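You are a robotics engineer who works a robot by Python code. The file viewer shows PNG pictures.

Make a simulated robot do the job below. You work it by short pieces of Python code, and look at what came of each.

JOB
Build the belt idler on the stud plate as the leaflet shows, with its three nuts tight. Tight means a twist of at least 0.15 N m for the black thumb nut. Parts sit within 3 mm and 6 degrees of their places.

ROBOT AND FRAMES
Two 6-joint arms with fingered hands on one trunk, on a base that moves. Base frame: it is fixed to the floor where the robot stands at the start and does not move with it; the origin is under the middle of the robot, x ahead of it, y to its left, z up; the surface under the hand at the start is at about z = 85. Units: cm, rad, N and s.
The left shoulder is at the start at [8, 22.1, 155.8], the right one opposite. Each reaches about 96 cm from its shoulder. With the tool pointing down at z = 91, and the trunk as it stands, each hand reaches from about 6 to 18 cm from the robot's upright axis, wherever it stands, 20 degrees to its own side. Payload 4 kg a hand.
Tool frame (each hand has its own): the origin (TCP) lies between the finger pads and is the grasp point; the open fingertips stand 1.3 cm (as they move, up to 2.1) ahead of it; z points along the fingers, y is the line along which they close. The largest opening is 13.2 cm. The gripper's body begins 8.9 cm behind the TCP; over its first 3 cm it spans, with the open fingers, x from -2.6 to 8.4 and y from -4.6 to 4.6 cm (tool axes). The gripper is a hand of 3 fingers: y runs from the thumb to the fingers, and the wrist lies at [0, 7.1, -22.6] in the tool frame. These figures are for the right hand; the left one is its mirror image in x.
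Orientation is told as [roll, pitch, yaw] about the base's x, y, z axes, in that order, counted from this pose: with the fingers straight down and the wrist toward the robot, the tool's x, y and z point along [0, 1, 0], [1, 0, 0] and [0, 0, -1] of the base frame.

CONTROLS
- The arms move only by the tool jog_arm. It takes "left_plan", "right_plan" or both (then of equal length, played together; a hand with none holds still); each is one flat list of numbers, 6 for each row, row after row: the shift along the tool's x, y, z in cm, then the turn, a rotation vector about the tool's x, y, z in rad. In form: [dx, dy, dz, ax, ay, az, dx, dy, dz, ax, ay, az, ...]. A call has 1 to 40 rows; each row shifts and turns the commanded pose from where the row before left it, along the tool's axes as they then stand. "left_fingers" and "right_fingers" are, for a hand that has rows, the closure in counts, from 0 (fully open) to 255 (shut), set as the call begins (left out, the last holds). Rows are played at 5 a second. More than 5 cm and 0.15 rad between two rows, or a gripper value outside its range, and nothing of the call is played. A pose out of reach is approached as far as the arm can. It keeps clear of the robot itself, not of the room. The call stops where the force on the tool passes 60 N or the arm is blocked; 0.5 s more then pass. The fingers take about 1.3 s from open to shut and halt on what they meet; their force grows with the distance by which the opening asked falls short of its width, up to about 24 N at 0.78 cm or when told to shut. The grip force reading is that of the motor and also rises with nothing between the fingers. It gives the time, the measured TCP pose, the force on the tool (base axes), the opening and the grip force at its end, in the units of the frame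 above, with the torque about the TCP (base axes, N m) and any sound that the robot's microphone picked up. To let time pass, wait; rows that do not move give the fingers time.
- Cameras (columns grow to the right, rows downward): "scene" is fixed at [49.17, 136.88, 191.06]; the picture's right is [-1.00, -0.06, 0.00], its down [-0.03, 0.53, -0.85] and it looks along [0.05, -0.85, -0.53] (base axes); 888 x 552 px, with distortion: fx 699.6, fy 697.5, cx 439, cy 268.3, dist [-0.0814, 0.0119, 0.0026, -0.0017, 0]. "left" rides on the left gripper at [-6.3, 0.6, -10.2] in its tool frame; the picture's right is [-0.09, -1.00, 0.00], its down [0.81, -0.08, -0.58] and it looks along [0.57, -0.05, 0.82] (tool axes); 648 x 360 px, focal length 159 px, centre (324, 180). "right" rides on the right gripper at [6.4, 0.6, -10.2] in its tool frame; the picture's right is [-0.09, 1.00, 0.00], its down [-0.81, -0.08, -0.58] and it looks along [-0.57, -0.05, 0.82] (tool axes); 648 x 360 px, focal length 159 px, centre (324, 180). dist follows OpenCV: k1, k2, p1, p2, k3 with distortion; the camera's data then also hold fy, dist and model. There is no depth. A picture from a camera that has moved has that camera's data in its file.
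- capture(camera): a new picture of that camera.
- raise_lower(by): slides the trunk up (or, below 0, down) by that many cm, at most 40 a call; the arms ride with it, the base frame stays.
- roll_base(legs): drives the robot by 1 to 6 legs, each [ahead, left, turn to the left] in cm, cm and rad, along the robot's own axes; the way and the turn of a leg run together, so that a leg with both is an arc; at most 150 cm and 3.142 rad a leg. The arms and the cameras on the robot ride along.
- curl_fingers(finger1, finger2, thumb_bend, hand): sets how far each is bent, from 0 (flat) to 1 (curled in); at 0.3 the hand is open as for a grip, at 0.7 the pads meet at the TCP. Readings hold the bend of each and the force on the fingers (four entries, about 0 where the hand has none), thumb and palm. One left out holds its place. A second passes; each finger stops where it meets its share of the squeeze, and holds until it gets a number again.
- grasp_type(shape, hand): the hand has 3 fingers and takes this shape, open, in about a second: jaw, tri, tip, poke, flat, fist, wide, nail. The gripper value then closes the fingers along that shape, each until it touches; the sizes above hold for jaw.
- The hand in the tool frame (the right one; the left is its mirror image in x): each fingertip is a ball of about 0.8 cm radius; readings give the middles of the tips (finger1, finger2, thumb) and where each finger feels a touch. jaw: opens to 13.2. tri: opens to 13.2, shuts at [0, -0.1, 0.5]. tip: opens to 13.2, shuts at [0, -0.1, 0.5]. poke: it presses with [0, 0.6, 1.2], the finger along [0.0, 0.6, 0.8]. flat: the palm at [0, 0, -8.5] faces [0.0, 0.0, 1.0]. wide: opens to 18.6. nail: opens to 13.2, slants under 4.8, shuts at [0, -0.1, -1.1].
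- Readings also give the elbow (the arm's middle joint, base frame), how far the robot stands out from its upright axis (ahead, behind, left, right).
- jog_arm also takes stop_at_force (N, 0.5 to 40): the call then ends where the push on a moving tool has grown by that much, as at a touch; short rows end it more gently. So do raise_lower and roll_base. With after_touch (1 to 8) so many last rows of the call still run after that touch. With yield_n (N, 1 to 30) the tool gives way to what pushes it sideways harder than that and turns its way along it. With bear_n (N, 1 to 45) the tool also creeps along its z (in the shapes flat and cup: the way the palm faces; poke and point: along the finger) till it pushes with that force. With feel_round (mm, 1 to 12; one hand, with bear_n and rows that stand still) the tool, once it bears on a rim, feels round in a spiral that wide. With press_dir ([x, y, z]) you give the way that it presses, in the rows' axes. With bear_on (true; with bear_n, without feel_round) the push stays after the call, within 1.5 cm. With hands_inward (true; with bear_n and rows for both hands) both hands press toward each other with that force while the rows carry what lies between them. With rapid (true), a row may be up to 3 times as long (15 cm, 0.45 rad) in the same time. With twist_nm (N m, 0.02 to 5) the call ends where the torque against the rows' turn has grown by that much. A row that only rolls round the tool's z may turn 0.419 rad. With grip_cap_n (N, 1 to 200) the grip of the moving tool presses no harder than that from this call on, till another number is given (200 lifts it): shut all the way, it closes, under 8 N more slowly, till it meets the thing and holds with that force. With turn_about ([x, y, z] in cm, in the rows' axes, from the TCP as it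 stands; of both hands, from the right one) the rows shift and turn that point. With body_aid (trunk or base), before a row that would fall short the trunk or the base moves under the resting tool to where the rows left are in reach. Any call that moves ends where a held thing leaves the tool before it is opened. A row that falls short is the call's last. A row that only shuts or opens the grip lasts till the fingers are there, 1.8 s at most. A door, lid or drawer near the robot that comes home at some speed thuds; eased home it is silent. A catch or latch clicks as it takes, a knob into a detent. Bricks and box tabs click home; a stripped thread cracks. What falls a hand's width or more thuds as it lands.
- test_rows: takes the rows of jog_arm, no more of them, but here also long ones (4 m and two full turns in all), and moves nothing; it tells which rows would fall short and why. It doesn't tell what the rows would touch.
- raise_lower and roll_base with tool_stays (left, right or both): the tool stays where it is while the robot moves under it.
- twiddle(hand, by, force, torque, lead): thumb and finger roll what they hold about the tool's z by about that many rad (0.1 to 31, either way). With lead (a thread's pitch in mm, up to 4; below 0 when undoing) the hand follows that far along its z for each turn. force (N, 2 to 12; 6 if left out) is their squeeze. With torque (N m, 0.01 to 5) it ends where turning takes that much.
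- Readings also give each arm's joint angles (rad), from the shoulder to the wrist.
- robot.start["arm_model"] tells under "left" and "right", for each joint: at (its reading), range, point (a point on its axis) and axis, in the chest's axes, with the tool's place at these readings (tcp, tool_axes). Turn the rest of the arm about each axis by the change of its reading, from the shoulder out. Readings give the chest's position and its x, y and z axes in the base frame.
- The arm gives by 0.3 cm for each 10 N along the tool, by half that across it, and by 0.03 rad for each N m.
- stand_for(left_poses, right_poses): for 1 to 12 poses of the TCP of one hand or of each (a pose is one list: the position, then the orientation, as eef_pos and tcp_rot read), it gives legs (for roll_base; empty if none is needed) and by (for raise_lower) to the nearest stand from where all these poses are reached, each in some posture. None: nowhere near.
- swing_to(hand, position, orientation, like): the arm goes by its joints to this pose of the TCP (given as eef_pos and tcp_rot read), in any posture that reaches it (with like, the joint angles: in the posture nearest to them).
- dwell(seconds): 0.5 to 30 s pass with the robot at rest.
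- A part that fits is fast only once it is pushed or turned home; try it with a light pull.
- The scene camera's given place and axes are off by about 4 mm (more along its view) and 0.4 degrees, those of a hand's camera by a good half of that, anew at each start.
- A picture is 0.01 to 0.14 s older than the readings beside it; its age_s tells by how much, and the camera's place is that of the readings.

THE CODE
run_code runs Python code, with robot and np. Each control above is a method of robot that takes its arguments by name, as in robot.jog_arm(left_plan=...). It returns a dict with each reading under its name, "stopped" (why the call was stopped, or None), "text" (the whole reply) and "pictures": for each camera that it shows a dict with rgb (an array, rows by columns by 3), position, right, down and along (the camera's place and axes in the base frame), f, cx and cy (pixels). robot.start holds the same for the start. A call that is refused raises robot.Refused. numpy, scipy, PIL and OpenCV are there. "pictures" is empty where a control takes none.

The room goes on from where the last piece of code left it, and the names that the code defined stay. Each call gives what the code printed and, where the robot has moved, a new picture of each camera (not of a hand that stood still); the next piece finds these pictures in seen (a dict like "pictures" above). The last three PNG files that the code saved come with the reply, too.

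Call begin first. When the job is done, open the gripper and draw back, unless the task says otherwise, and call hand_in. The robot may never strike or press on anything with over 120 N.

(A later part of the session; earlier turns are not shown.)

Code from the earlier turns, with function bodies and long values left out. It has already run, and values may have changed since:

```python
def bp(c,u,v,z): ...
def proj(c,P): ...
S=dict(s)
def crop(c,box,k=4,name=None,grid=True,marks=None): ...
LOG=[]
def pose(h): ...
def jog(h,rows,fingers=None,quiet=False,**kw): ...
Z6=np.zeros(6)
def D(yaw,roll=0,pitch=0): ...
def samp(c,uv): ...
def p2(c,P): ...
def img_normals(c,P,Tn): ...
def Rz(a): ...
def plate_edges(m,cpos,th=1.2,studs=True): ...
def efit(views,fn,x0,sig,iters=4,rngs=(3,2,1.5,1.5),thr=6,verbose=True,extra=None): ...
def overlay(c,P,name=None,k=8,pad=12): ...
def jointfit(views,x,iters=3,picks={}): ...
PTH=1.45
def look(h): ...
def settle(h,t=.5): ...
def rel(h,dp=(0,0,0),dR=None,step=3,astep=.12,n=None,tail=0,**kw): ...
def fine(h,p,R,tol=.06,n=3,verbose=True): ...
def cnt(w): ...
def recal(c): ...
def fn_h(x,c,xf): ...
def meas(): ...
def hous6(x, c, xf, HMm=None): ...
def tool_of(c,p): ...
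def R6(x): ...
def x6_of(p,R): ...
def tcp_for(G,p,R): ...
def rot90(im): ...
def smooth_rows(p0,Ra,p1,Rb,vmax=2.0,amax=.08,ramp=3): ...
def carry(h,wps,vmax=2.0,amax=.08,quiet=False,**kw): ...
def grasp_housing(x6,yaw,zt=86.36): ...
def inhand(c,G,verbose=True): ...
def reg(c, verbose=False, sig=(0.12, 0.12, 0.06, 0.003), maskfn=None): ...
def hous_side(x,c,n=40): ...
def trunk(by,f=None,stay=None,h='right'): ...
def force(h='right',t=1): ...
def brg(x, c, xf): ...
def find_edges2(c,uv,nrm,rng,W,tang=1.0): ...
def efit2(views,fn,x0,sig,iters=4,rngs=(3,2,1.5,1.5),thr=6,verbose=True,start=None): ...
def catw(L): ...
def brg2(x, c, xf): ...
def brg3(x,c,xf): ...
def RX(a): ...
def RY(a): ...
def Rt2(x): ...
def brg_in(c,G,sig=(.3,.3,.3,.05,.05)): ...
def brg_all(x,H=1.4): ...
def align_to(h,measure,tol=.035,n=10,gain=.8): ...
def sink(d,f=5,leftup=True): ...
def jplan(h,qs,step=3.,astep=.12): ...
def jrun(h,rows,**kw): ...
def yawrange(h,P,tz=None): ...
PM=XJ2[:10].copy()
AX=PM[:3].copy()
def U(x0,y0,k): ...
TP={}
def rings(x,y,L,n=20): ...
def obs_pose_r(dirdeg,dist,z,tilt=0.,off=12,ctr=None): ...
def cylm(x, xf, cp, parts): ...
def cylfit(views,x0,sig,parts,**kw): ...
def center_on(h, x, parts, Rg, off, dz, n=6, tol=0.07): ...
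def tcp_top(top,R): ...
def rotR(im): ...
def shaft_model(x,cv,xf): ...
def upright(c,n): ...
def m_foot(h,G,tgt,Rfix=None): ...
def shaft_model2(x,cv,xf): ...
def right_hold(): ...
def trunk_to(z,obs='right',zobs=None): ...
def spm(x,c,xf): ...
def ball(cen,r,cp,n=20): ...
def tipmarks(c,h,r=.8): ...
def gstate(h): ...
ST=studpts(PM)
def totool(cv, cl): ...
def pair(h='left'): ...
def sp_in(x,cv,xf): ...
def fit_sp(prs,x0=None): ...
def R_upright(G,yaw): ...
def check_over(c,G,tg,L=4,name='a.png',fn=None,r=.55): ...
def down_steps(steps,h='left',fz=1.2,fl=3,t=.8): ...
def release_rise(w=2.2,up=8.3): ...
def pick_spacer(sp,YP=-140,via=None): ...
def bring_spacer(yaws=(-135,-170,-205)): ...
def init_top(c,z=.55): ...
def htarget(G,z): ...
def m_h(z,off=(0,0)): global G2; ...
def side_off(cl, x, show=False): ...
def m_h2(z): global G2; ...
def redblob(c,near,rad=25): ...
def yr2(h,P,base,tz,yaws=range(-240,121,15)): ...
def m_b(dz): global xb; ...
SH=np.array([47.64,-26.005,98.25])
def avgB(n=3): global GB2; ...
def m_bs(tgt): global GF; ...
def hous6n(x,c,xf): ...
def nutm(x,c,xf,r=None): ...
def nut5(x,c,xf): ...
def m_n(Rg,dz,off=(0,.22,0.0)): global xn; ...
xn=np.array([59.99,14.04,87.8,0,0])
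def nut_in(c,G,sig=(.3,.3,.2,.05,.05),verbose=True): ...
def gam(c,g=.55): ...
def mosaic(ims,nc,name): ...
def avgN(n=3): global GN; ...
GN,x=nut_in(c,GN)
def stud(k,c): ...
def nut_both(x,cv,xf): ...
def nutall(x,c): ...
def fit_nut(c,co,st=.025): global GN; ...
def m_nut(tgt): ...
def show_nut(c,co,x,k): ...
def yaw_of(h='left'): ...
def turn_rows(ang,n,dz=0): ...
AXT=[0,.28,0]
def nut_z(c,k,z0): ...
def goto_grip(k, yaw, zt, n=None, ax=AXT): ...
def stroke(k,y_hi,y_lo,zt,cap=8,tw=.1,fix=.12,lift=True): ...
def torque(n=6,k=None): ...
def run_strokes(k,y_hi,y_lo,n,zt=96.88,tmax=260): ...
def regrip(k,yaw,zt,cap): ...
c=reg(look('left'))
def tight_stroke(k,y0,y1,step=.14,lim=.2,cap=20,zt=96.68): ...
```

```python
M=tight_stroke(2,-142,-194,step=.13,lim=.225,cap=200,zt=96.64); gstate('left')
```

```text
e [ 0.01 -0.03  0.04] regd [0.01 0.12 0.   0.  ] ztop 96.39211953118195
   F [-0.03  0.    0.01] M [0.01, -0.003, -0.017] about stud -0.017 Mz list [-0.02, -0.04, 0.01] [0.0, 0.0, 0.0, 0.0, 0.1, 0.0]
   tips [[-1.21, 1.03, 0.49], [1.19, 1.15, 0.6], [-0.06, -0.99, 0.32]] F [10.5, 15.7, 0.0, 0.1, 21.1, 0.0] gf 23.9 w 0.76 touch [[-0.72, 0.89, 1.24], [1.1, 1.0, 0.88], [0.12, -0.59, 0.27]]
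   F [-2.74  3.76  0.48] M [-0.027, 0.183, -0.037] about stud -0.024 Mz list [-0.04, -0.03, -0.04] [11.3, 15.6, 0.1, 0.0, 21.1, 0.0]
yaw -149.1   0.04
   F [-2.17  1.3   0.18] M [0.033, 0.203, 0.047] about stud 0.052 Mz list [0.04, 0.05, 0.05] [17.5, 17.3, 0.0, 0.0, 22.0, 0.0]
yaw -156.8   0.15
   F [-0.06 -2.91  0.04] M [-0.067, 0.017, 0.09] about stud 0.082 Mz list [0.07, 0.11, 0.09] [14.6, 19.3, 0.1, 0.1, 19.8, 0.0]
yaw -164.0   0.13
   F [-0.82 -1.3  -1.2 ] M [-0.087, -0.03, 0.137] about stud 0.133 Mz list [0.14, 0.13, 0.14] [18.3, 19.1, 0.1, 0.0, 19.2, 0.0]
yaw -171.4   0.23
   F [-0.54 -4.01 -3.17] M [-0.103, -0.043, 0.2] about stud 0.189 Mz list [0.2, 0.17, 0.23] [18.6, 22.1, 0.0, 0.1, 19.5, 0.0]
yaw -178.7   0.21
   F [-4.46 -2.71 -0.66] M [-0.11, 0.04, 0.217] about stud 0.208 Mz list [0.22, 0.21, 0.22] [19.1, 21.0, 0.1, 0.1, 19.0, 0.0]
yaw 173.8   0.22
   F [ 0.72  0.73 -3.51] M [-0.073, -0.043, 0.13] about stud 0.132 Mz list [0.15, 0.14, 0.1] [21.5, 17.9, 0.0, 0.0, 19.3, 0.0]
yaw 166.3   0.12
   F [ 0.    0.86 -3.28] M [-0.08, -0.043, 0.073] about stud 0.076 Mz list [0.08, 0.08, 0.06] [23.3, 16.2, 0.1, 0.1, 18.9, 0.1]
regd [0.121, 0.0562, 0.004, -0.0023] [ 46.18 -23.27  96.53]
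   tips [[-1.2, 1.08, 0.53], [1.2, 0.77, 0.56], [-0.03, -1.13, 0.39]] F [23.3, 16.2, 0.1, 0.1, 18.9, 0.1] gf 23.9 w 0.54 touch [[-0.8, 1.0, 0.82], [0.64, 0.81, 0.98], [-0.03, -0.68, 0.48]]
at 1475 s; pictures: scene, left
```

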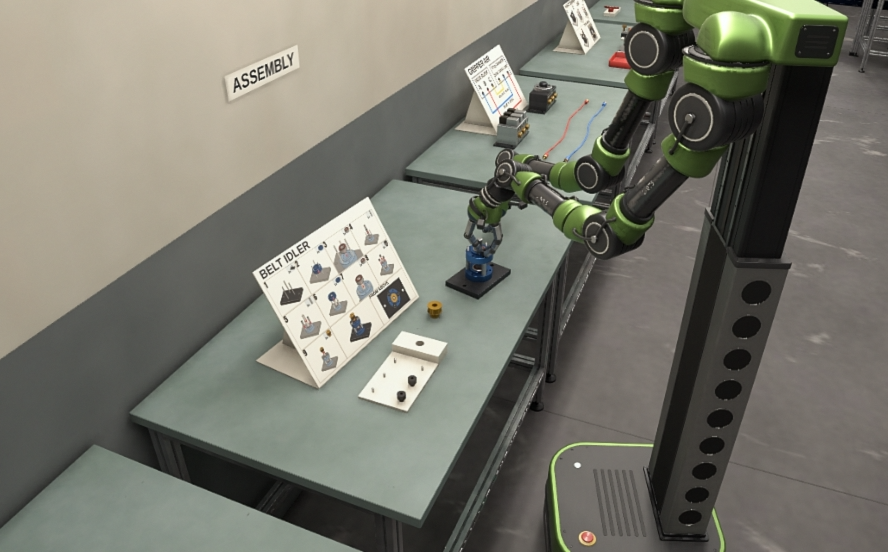

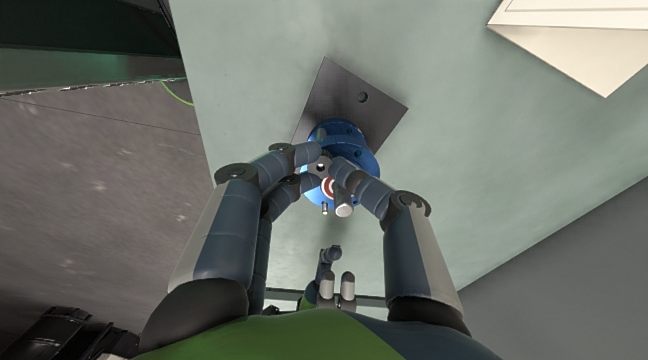

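```python
print([ (l.split('\n')[0],[x for x in l.split('\n') if 'heard' in x]) for l in LOG if 'heard' in l])
c=reg(look('left')); im0=overlay(gam(c,.6),tipmarks(c,'left',.3),k=12,pad=16)
jog('left',[Z6,Z6,[0,0,-.25,0,0,0]],fingers=cnt(2.8)); torque(2)
c,co=pair(); print(np.round(c['regd'],4).tolist(),np.round(co['regd'],4).tolist(),nut_z(c,2,96.4))
x=np.r_[ST[2][:2],96.4,0,0]
uv=proj(co,ST[2]+[0,0,0]); box=(uv[0]-22,uv[1]-22,uv[0]+22,uv[1]+22)
mosaic([im0,rotR(crop(gam(co,.7),box,18,marks=p2(co,nutall(x,co))))],2,'a.png')
```

```text
[('time: 127.9', ['heard: thud'])]
left t 1477.9 pos [ 46.21 -23.45  96.86] rot [-0.001, -0.002, 2.9] F [-0.4, -0.1, -0.3] M [0.02, 0.0, 0.0] w 2.85 gf 0.1 stop None
   F [ 0.27 -0.14 -0.08] M [0.0, -0.015, -0.005] about stud -0.005 Mz list [0.0, -0.01] [0.0, 0.0, 0.0, 0.0, 0.1, 0.0]
[0.0513, 0.0467, -0.0107, -0.0018] [0.0145, 0.032, 0.0242, -0.002] 96.71039694243736
at 1479 s; pictures: scene, left, a.png
```

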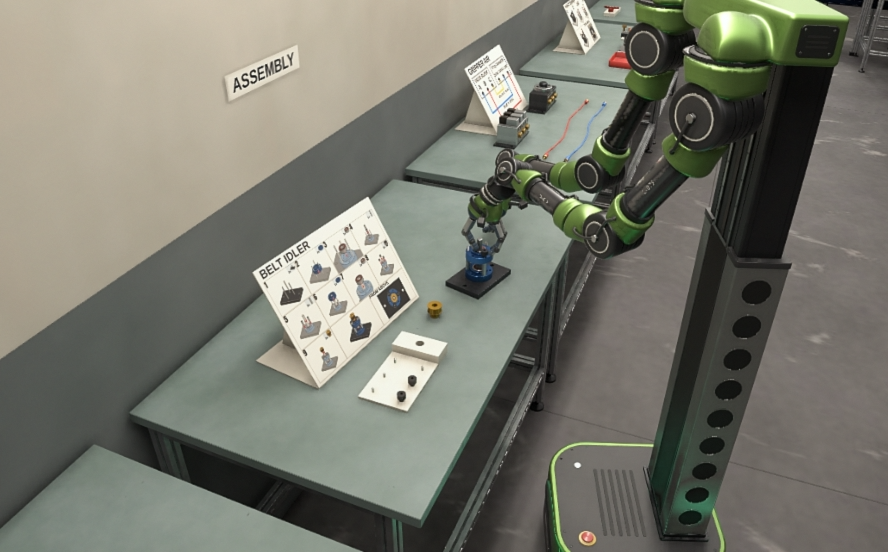

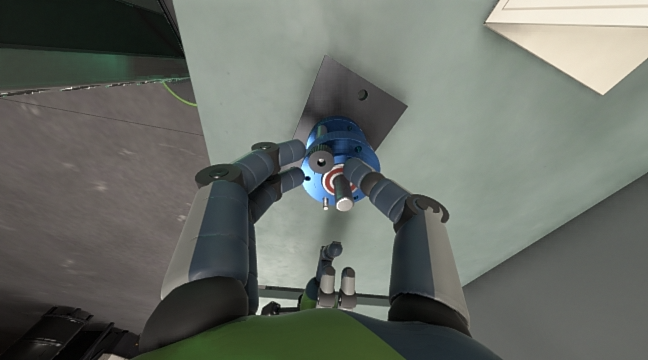

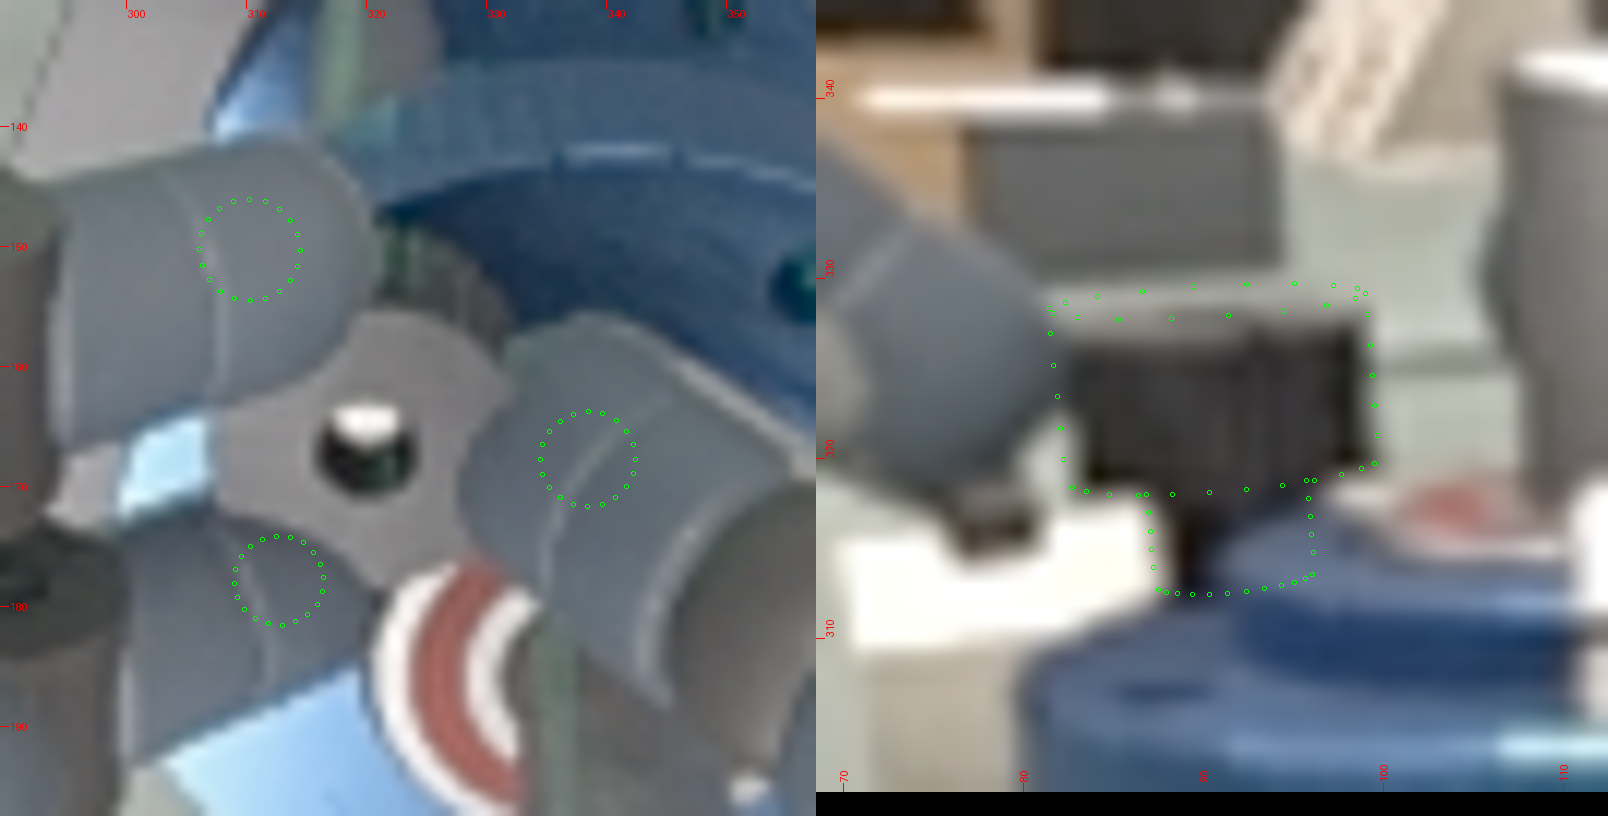

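```python
p,R=pose('left'); goto_grip(2,-170,97.3); p,R=pose('left')
carry('left',[(p+[0,0,4],None),([50,-8,101],D(-155))],vmax=2,quiet=True)
for k in range(3): print(k,yawrange('left',[ST[k][0],ST[k][1],96.8]))
print(yawrange('left',[61.91,19.3,87.8],150)); print(S['chest position'])
def pick_nut(xy,yaw,tzp=151.2):
    global xn,GN,c
    Rg=D(yaw)
    carry('left',[([xy[0],xy[1],94],Rg)],vmax=2.5,quiet=True)
    dz=tzp-S['chest position'][2]
    if dz<-.3: trunk(dz,h='left')
    jog('left',[Z6]*3,fingers=cnt(2.6),quiet=True)
    carry('left',[([xy[0],xy[1],90.5],Rg)],vmax=1.5,quiet=True)
    c=settle('left'); xn=efit([c],nut5,[xy[0],xy[1],87.8,0,0],[.3,.3,.02,.002,.002],rngs=(5,3,2,1.5))
    c=align_to('left',m_n(Rg,1.6,off=(0,.25,0.0)),tol=.07,n=5)
    ok=down_steps([.6,.5,.45],'left',fz=1.2,fl=1.5)
    if not ok: raise Exception('touch')
    c=align_to('left',m_n(Rg,0,off=(0,.25,0.0)),tol=.06,n=5); print(tool_of(c,xn[:3]),pose('right')[0])
    GN=(tool_of(c,xn[:3]),c['tR'].T@np.array([0,0,1.]))
    jog('left',[Z6]*8,fingers=255,grip_cap_n=8); gstate('left')
    for d in (.4,.6,2.0):
        trunk(d,f=6,h='left'); force('left',.6); c=look('left'); GN,x=nut_in(c,GN)
    overlay(c,np.vstack([nut5(x,c,x)[0]]),'a.png',k=12,pad=30)
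pick_nut(TP['n2'],-150)
```

```text
0 -225(0.05-) -210(0.40-) -195(0.72-) -180(0.80-) -165(0.68-) -150(0.54-) 45(0.56+) 60(0.68+) 75(0.81+) 90(0.70+) 105(0.39+)
1 -240(0.15+) -210(0.30-) -195(0.63-) -180(0.85-) -165(0.72-) -150(0.52-) 45(0.29+) 60(0.62+) 75(0.78+) 90(0.81+) 105(0.50+) 120(0.15+)
2 -240(0.09+) -210(0.31-) -195(0.62-) -180(0.74-) -165(0.60-) -150(0.47-) -135(0.34-) -120(0.24-) -105(0.19-) 0(0.19+) 15(0.22+) 30(0.30+) 45(0.42+) 60(0.55+) 75(0.69+) 90(0.72+) 105(0.42+) 120(0.09+)
-240(0.77+) -225(0.85+) -210(0.54+) -195(0.18+) -165(0.32-) -150(0.66-) -135(0.87-) -120(0.72-) -105(0.57-) -90(0.44-) -75(0.33-) -60(0.25-) -45(0.23-) 30(0.18+) 45(0.23+) 60(0.28+) 75(0.37+) 90(0.49+) 105(0.63+) 120(0.77+)
[0.29, -0.22, 151.75]
left t 1489.2 pos [61.66 19.54 93.76] rot [0.0, 0.005, -2.614] F [-0.6, -0.9, -1.3] M [0.04, 0.02, 0.0] w 2.85 gf 0.0 stop None
fit [61.923, 19.169, 87.81, -0.0, 0.0] 
 sd [0.008, 0.01, 0.019, 0.002, 0.002] n 54 / 54 cost 5.6
   nut [61.93 19.17 87.81] tp [61.91 19.45 90.53]
  err [ 0.24 -0.16 -1.12] [-0.002, 0.003, -0.003]
   nut [61.95 19.22 87.81] tp [62.13 19.26 89.42]
  err [ 0.04  0.08 -0.01] [-0.003, 0.004, -0.004]
   nut [61.89 19.15 87.81] tp [62.12 19.23 89.4 ]
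  err [-0.01  0.04  0.01] [0.001, -0.005, 0.002]
  down 0.60 z 88.83 F [ 0.1  -0.03  0.18] [0.0, 0.0, 0.0, 0.0, 0.0, 0.0]  []
  down 1.10 z 88.46 F [ 0.13 -0.05  0.  ] [0.0, 0.1, 0.1, 0.0, 0.0, 0.1]  []
  down 1.55 z 87.88 F [ 0.1  -0.15 -0.12] [0.0, 0.1, 0.0, 0.1, 0.0, 0.1]  []
   nut [61.92 19.21 87.82] tp [62.11 19.3  87.88]
  err [ 0.02  0.04 -0.07] [0.001, -0.005, 0.002]
[-0.02  0.21  0.07] [ 45.69 -36.78  94.9 ]
left t 1503.7 pos [62.28 19.35 87.63] rot [-0.002, -0.004, -2.62] F [-0.2, -1.0, -0.4] M [-0.03, -0.04, 0.01] w 1.04 gf 8.4 stop None
   tips [[-1.2, 1.47, 0.55], [1.24, 1.32, 0.59], [0.06, -1.3, 0.41]] F [4.7, 3.3, 0.0, 0.1, 7.6, 0.1] gf 8.4 w 1.04 touch [[-0.79, 0.99, 0.54], [0.67, 0.93, 0.51], [-0.08, -0.71, 0.42]]
left t 1504.5 pos [62.31 19.35 88.01] rot [-0.002, -0.004, -2.62] F [0.3, 0.6, 0.2] M [0.0, 0.0, -0.01] w 1.04 gf 8.1 stop None
   meanF [-0.1, -0.32, 0.05] M [-0.03, -0.02, 0.0] fingers [4.7, 3.3, 0.1, 0.0, 7.6, 0.1] w 1.04
nut in hand [-0.12  0.3  -0.11] [-0.014, 0.032, -0.999] [4.7, 3.3, 0.1, 0.0, 7.6, 0.1] 1.04
left t 1506.1 pos [62.23 19.24 88.58] rot [-0.002, -0.006, -2.62] F [-0.1, -0.3, -0.3] M [-0.02, 0.01, 0.02] w 1.04 gf 8.1 stop None
   meanF [0.29, 0.14, -0.25] M [0.02, -0.02, -0.03] fingers [4.6, 3.3, 0.0, 0.0, 7.6, 0.1] w 1.04
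nut in hand [-0.16  0.29 -0.17] [-0.01, 0.027, -1.0] [4.6, 3.3, 0.0, 0.0, 7.6, 0.1] 1.04
left t 1508.7 pos [62.21 19.25 90.8 ] rot [-0.002, -0.004, -2.62] F [-0.4, -0.4, -0.6] M [0.01, 0.03, -0.04] w 1.04 gf 7.8 stop None
   meanF [0.01, 0.23, -0.25] M [0.04, -0.01, 0.0] fingers [4.8, 3.4, 0.0, 0.1, 7.6, 0.0] w 1.04
nut in hand [-0.12  0.31 -0.09] [-0.025, 0.047, -0.999] [4.8, 3.4, 0.0, 0.1, 7.6, 0.0] 1.04
at 1509 s; pictures: scene, right, left, a.png
```

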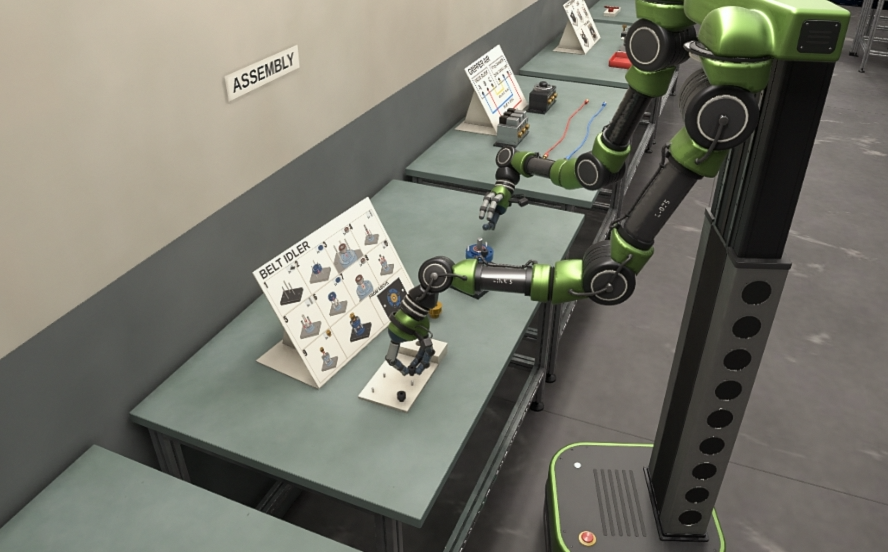

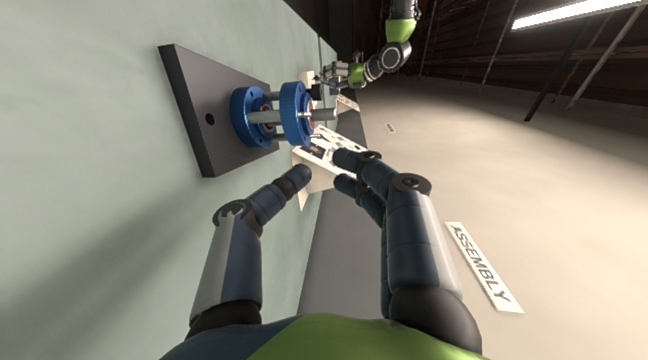

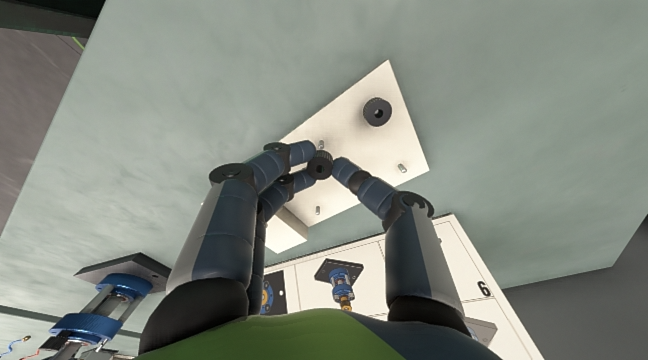

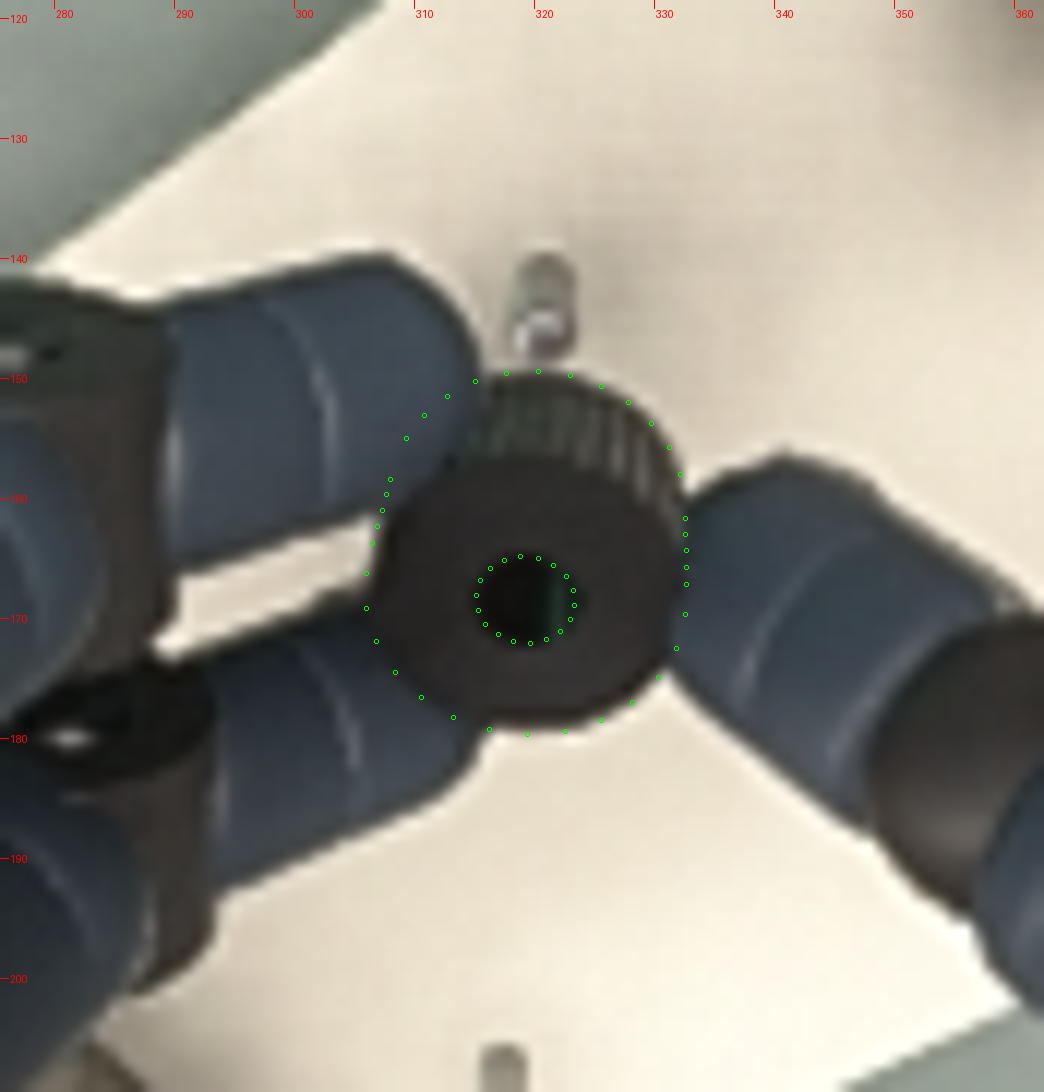

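```python
pq,Rq=obs_pose_r(232,24,100.2,.12,12); carry('right',[(pq,Rq)],vmax=1.5,quiet=True)
carry('left',[([58,11,96],None),([48,-12,101.5],D(-160))],vmax=1.2,quiet=True); c=settle('left'); GN,x=nut_in(c,GN)
Rg=D(-168); tg=np.array(ST[0]); print(S['chest position'])
carry('left',[(tg+[0,0,5.6]-Rg@np.array(AXT),Rg)],vmax=1.0,quiet=True)
GN=(np.array([-.03,.29,0.]),np.array([0,0,-1.])); GF0=(GN[0]+[0,0,2.0],GN[1])
c=align_to('left',m_foot('left',GF0,tg+[0,0,3],Rfix=Rg),tol=.1,n=2)
c=align_to('left',m_foot('left',GF0,tg+[0,0,.75],Rfix=Rg),tol=.08,n=3)
e,_,(c,co,x)=m_nut(tg)(); print(c['regd'],co['regd']); show_nut(c,co,x,0)
```

```text
nut in hand [-0.16  0.25 -0.2 ] [-0.015, 0.031, -0.999] [3.9, 2.4, 0.0, 0.1, 5.2, 0.0] 1.13
[0.23, -0.08, 152.64]
  err [-0.03  0.02 -0.74] [0.0, 0.002, -0.006]
  err [ 0.26 -0.08 -0.12] [0.0, 0.0, 0.0]
  err [ 0.   0.1 -2.4] [0.0, 0.0, 0.0]
  err [ 0.52 -0.17 -0.01] [0.0, 0.0, 0.0]
  err [-0.39  0.11  0.11] [0.0, 0.0, 0.0]
   foot [ 0.46 -0.11  0.67] tilt [-0.03 -0.03] GN [-0.05  0.22 -0.04] [3.9, 2.3, 0.0, 0.1, 5.2, 0.0]
[-0.02  0.09 -0.   -0.  ] [ 0.01 -0.06 -0.05 -0.  ]
at 1530 s; pictures: scene, right, left, a.png
```

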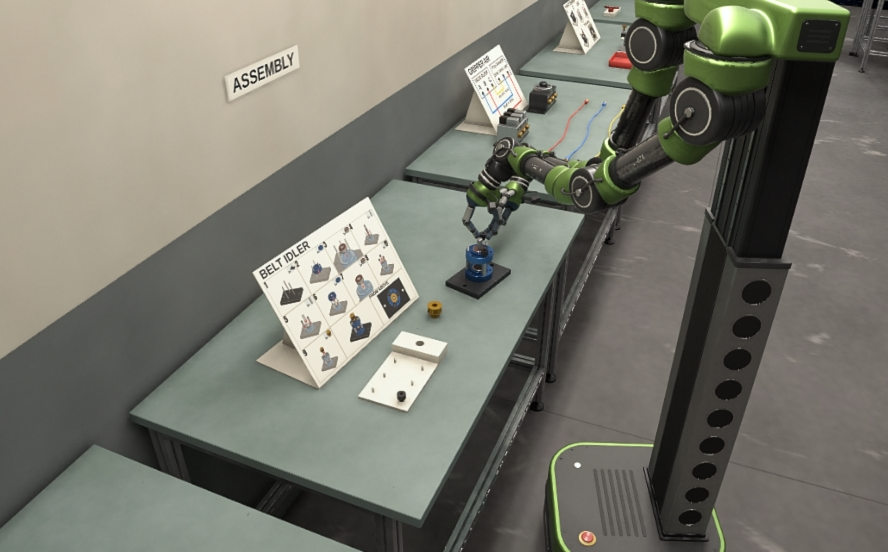

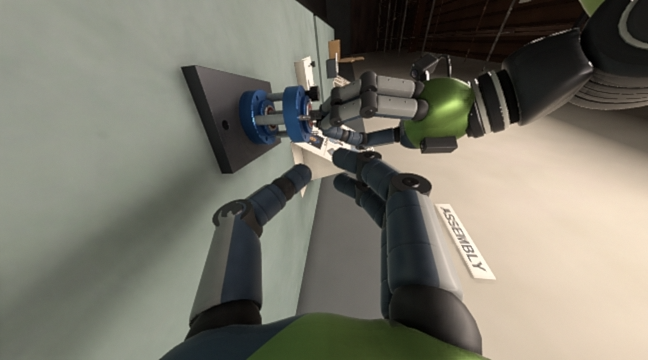

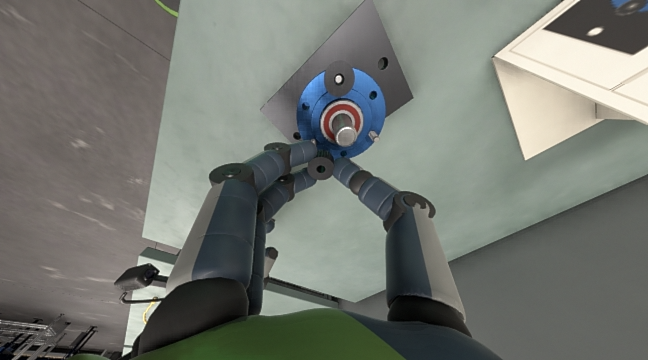

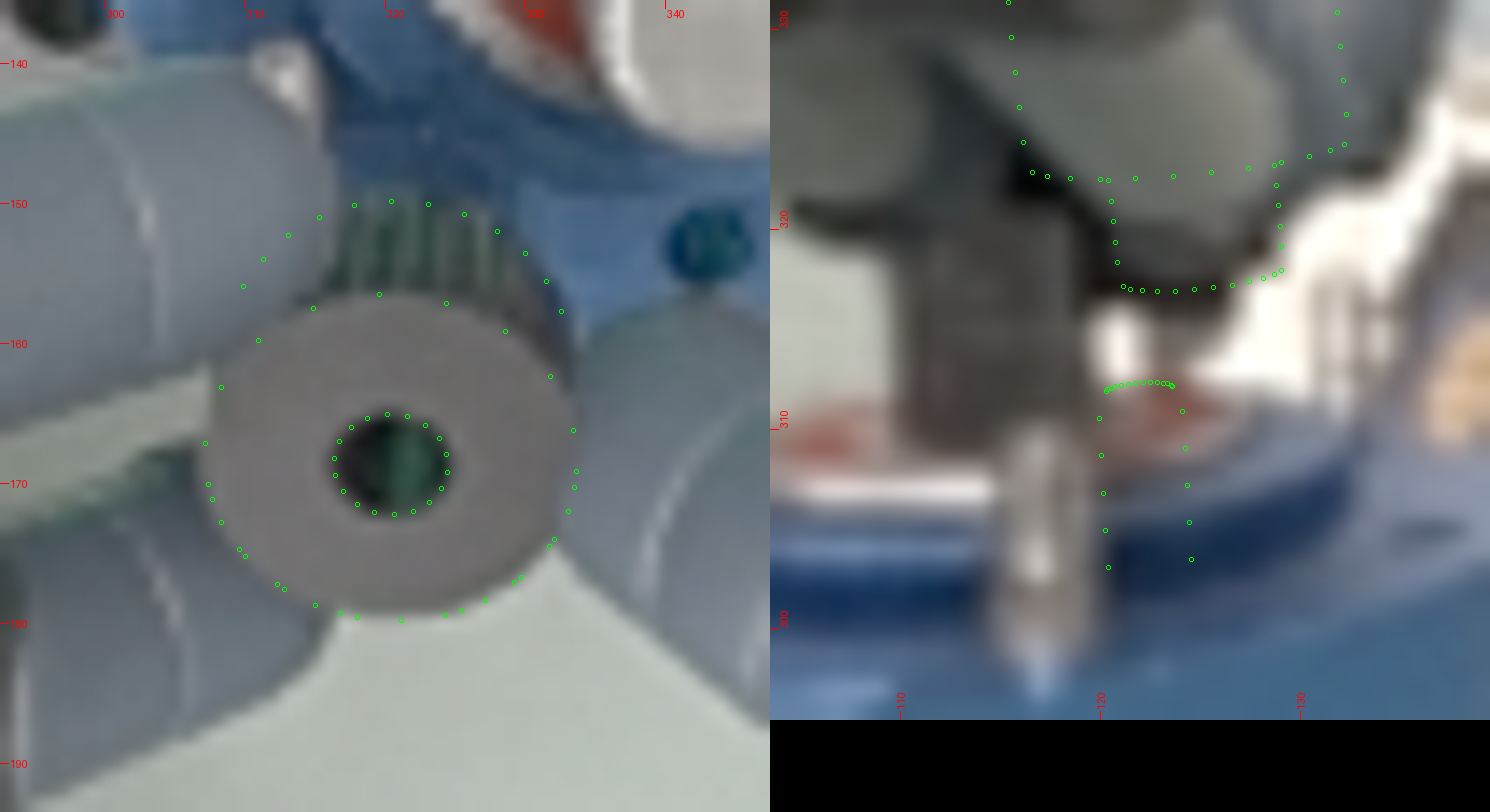

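```python
trunk(3.2,h='left')
cl=settle('left'); cr_=look('right'); cs=seen['scene']
print(PTH)
ims=[]
for cv in (cl,cr_):
    P,Tn=plate_edges(PM,cv['position'],PTH); ims.append(overlay(gam(cv,.8),np.vstack([P,ST]),k=5,pad=20))
mosaic(ims,2,'a.png')
```

```text
left t 1530.8 pos [ 46.87 -28.68 101.47] rot [0.0, -0.003, -2.938] F [-0.7, -0.5, 0.2] M [0.02, 0.0, 0.02] w 1.13 gf 5.6 stop None
1.45
at 1531 s; pictures: scene, right, left, a.png
```

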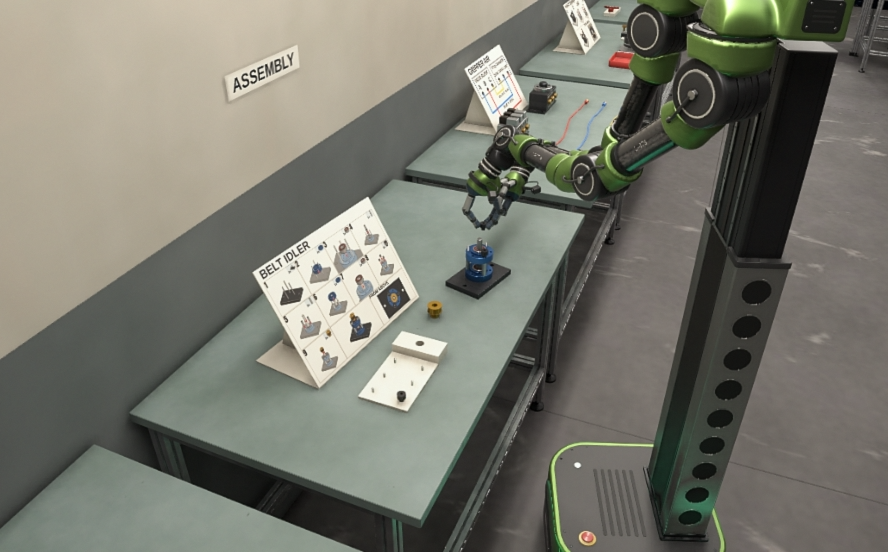

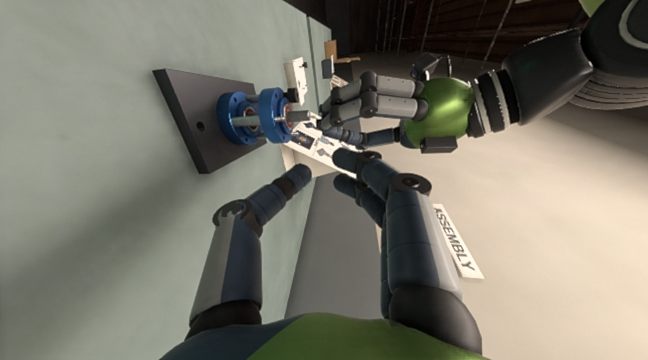

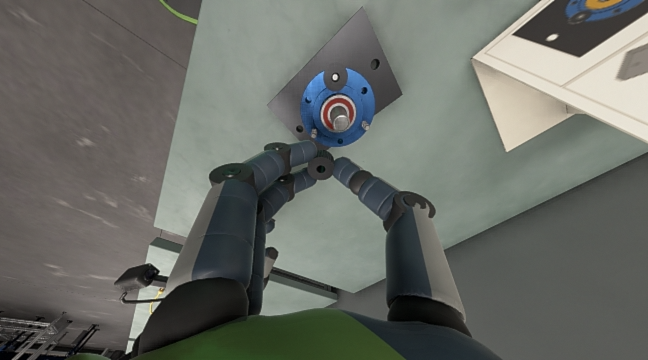

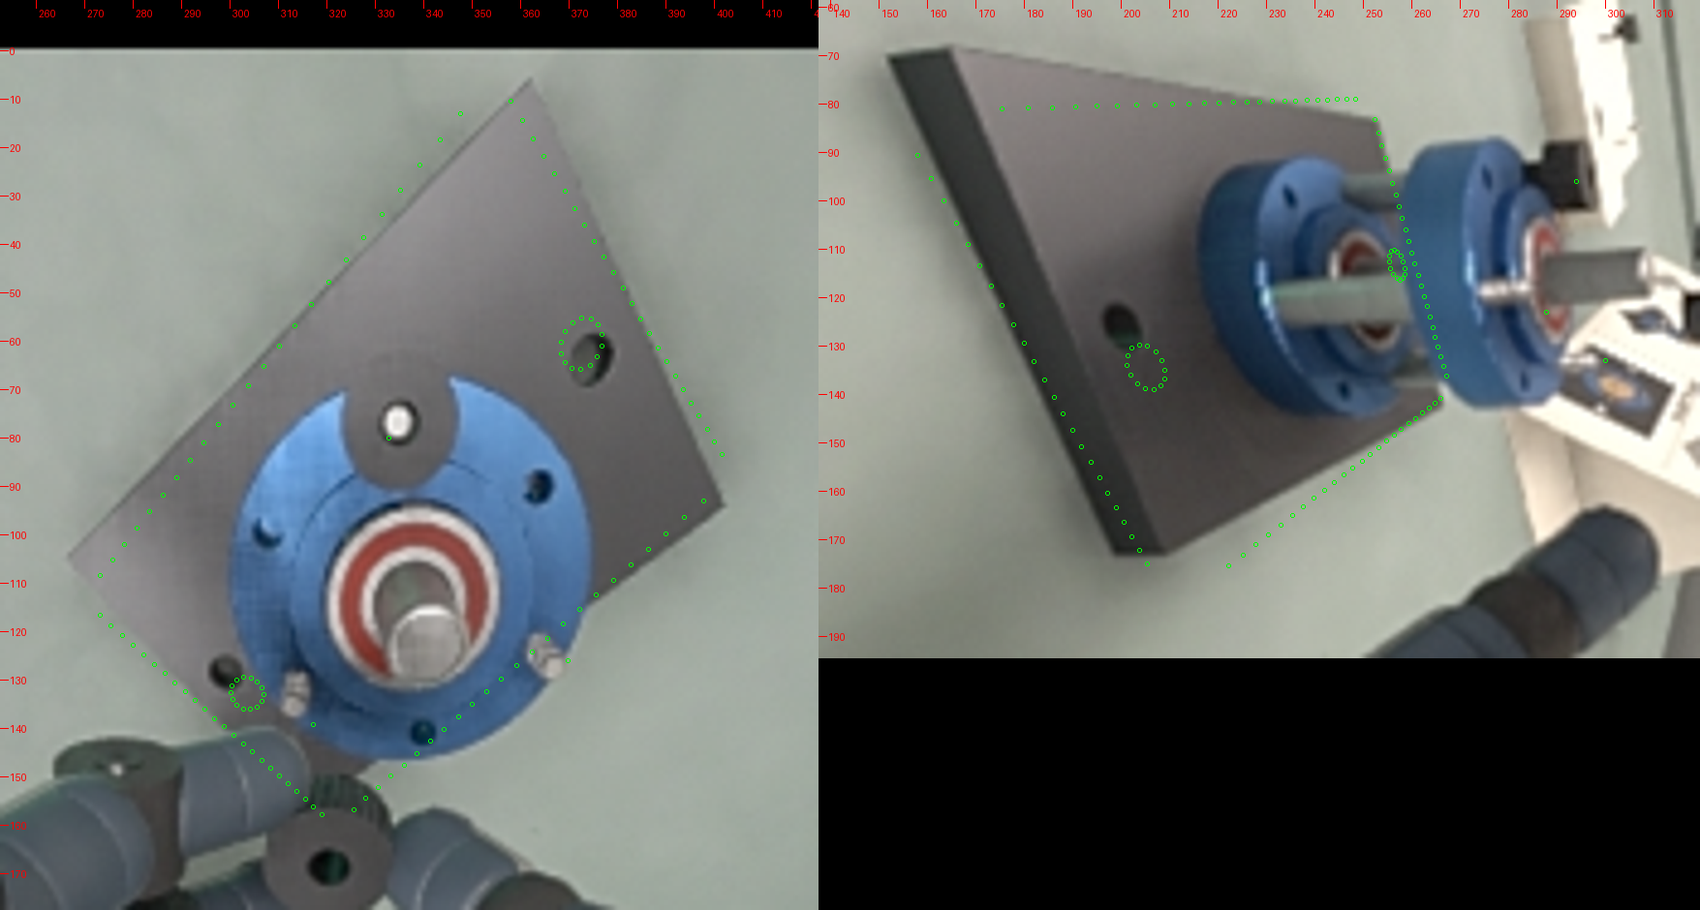

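```python
PM0=PM.copy(); ST0=[np.array(s) for s in ST]; AX0=AX.copy(); SH0=SH.copy()
def plate_ok(cv,m):
    P,Tn=plate_edges(m,cv['position'],PTH); uv,nr=img_normals(cv,P,Tn)
    a=samp(cv,uv+3.5*nr); b=samp(cv,uv-3.5*nr)
    def tab(k): return (k[:,1]>k[:,0]+2)&(k[:,1]>k[:,2]-2)&(k[:,1]>70)
    def pl(k): return (k[:,0]>=k[:,1]-9)&(k[:,2]<k[:,0]+12)&(k[:,0]<k[:,2]+22)
    ok=(tab(a)&pl(b))|(tab(b)&pl(a))
    for j in (96,110): ok[j:j+14]=(pl(a[j:j+14])&pl(b[j:j+14])).mean()>.9
    return ok
def refit_plate(views,x0):
    x=np.array(x0,float)
    for it in range(3):
        m=PM.copy(); m[:4]=x; oks={id(v):plate_ok(v,m) for v in views}
        def fn(x,cv,xf):
            m=PM.copy(); m[:4]=x; P,Tn=plate_edges(m,cv['position'],PTH); o=oks[id(cv)]; return P[o],Tn[o]
        x[2]=PM0[2]; x=efit(views,fn,x,[.5,.5,.02,.1],iters=3,rngs=(3.5,2.5,1.5),verbose=it==2)
    return x
def set_plate(x):
    global SH
    PM[:2]=x[:2]; PM[3]=x[3]; Rr=Rz(PM[3]-PM0[3]); AX[:2]=PM[:2]
    for k in range(3): ST[k]=AX+Rr@(ST0[k]-AX0)
    SH=AX+Rr@(SH0-AX0); print('plate',np.round(PM[:4],3),'turned deg',np.degrees(PM[3]-PM0[3]).round(2),'moved',np.round(AX-AX0,2))
h1=bp(cl,374.3,64.0,86.536); h2=bp(cl,299,128.5,86.536); th=np.arctan2(*(h2-h1)[1::-1]); print(h1,h2,th)
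xp=refit_plate([cl,cr_],np.r_[(h1+h2)/2,th])
print(refit_plate([cl],xp),refit_plate([cr_],xp)); print(type(ST),AX is PM)
set_plate(xp)
cl=reg(cl,True); cr_=reg(cr_,True); ims=[]
for cv in (cl,cr_):
    P,Tn=plate_edges(PM,cv['position'],PTH); ims.append(overlay(gam(cv,.8),np.vstack([P,ST,[SH]]),k=5,pad=20))
mosaic(ims,2,'a.png')
```

```text
[ 51.1  -20.49  86.54] [ 43.63 -31.4   86.54] -2.171112728996408
fit [47.406, -25.902, 86.517, -2.171] 
 sd [0.006, 0.007, 0.015, 0.001] n 144 / 160 cost 65.8
fit [47.409, -25.912, 86.561, -2.169] 
 sd [0.007, 0.007, 0.016, 0.001] n 82 / 83 cost 16.6
fit [47.274, -26.049, 86.478, -2.175] 
 sd [0.011, 0.017, 0.018, 0.002] n 68 / 68 cost 24.5
[ 47.41 -25.91  86.56  -2.17] [ 47.27 -26.05  86.48  -2.18]
<class 'numpy.ndarray'> False
plate [ 47.41 -25.9   86.54  -2.17] turned deg -6.09 moved [-0.19  0.15  0.  ]
fit [47.405, -25.917, 86.594, -2.169] 
 sd [0.007, 0.007, 0.021, 0.001] n 83 / 83 cost 15.2
fit [47.328, -25.94, 86.352, -2.173] 
 sd [0.013, 0.017, 0.02, 0.001] n 77 / 77 cost 15.7
at 1531 s; pictures: a.png
```

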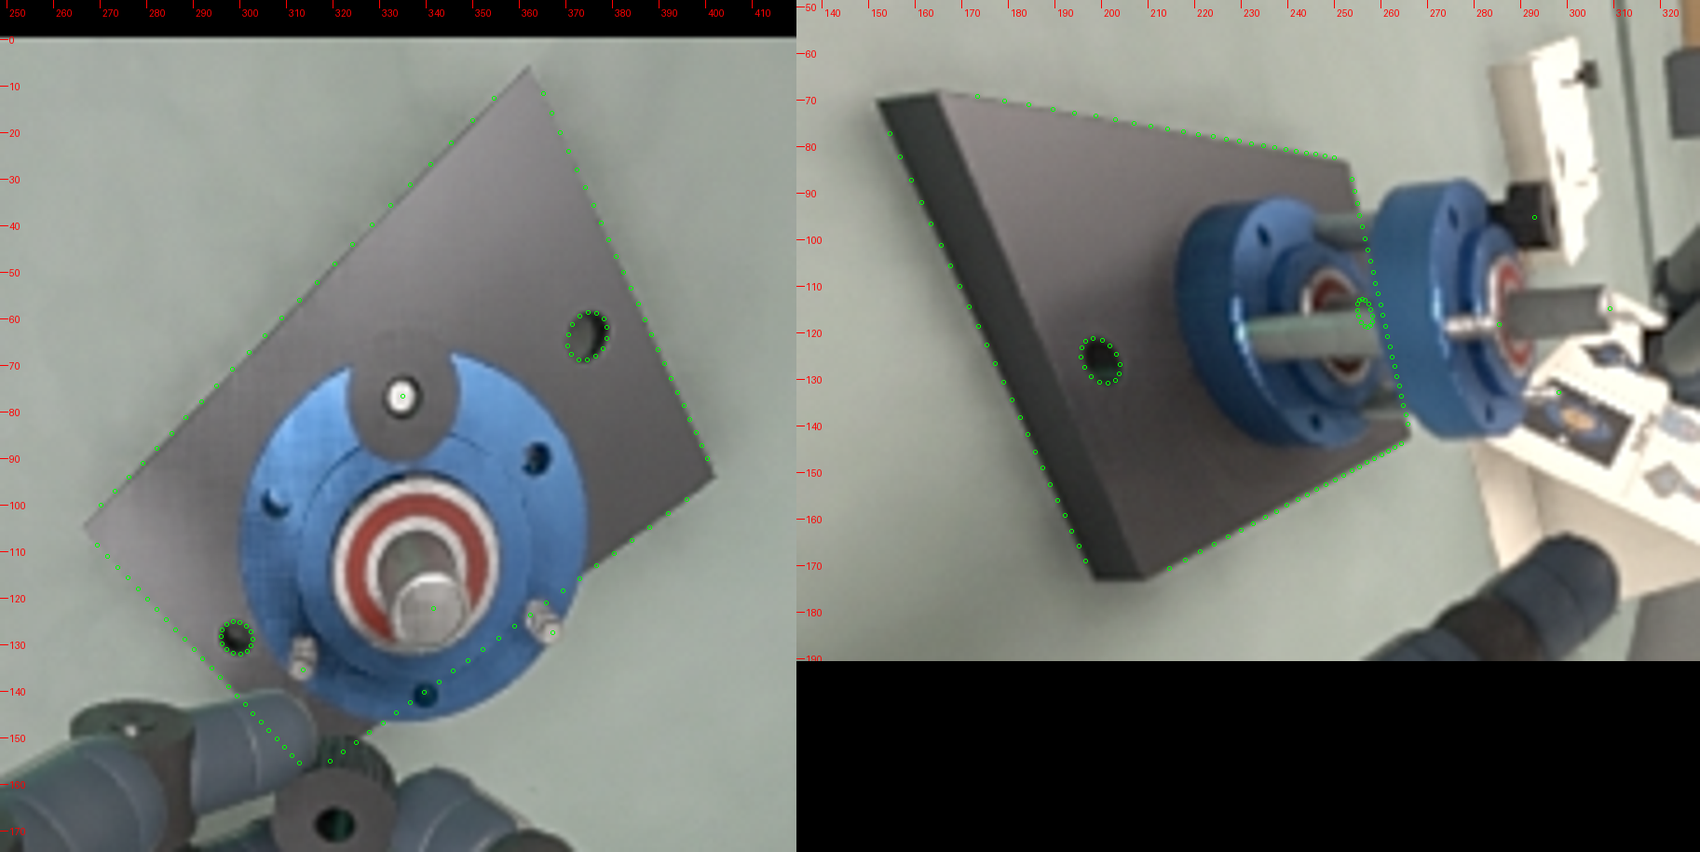

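```python
tg=np.array(ST[0]); Rg=D(-174); print(tg, np.degrees(np.arctan2(*(tg-AX)[1::-1]))%360)
GN=(np.array([-.03,.27,0.]),np.array([0,0,-1.])); GF0=(GN[0]+[0,0,2.0],GN[1])
c=align_to('left',m_foot('left',GF0,tg+[0,0,3.6],Rfix=Rg),tol=.08,n=3)
trunk(-2.9,h='left')
c=align_to('left',m_foot('left',GF0,tg+[0,0,.6],Rfix=Rg),tol=.06,n=4)
e,_,(c,co,x)=m_nut(tg)(); print(c['regd'],co['regd'],c['ok'].sum(),co['ok'].sum()); show_nut(c,co,x,0)
```

```text
[ 45.65 -28.47  95.81] 235.6091513508754
  err [-0.83  0.22 -0.2 ] [-0.002, -0.0, -0.099]
  err [ 0.1   0.01 -0.04] [0.0, 0.0, 0.0]
  err [-0.07  0.02  0.1 ] [0.006, -0.003, 0.0]
left t 1535.4 pos [ 45.95 -28.4   98.32] rot [0.005, -0.002, -3.037] F [0.0, 0.0, -0.4] M [-0.05, 0.0, -0.01] w 1.13 gf 5.8 stop None
  err [-0.03 -0.01 -0.02] [0.006, -0.002, 0.001]
   foot [0.13 0.04 0.73] tilt [-0.05 -0.  ] GN [-0.14  0.15 -0.13] [3.4, 2.6, 0.1, 0.0, 4.9, 0.1]
[0.04 0.03 0.08 0.  ] [ 0.07 -0.06 -0.15 -0.  ] 76 91
at 1536 s; pictures: scene, right, left, a.png
```

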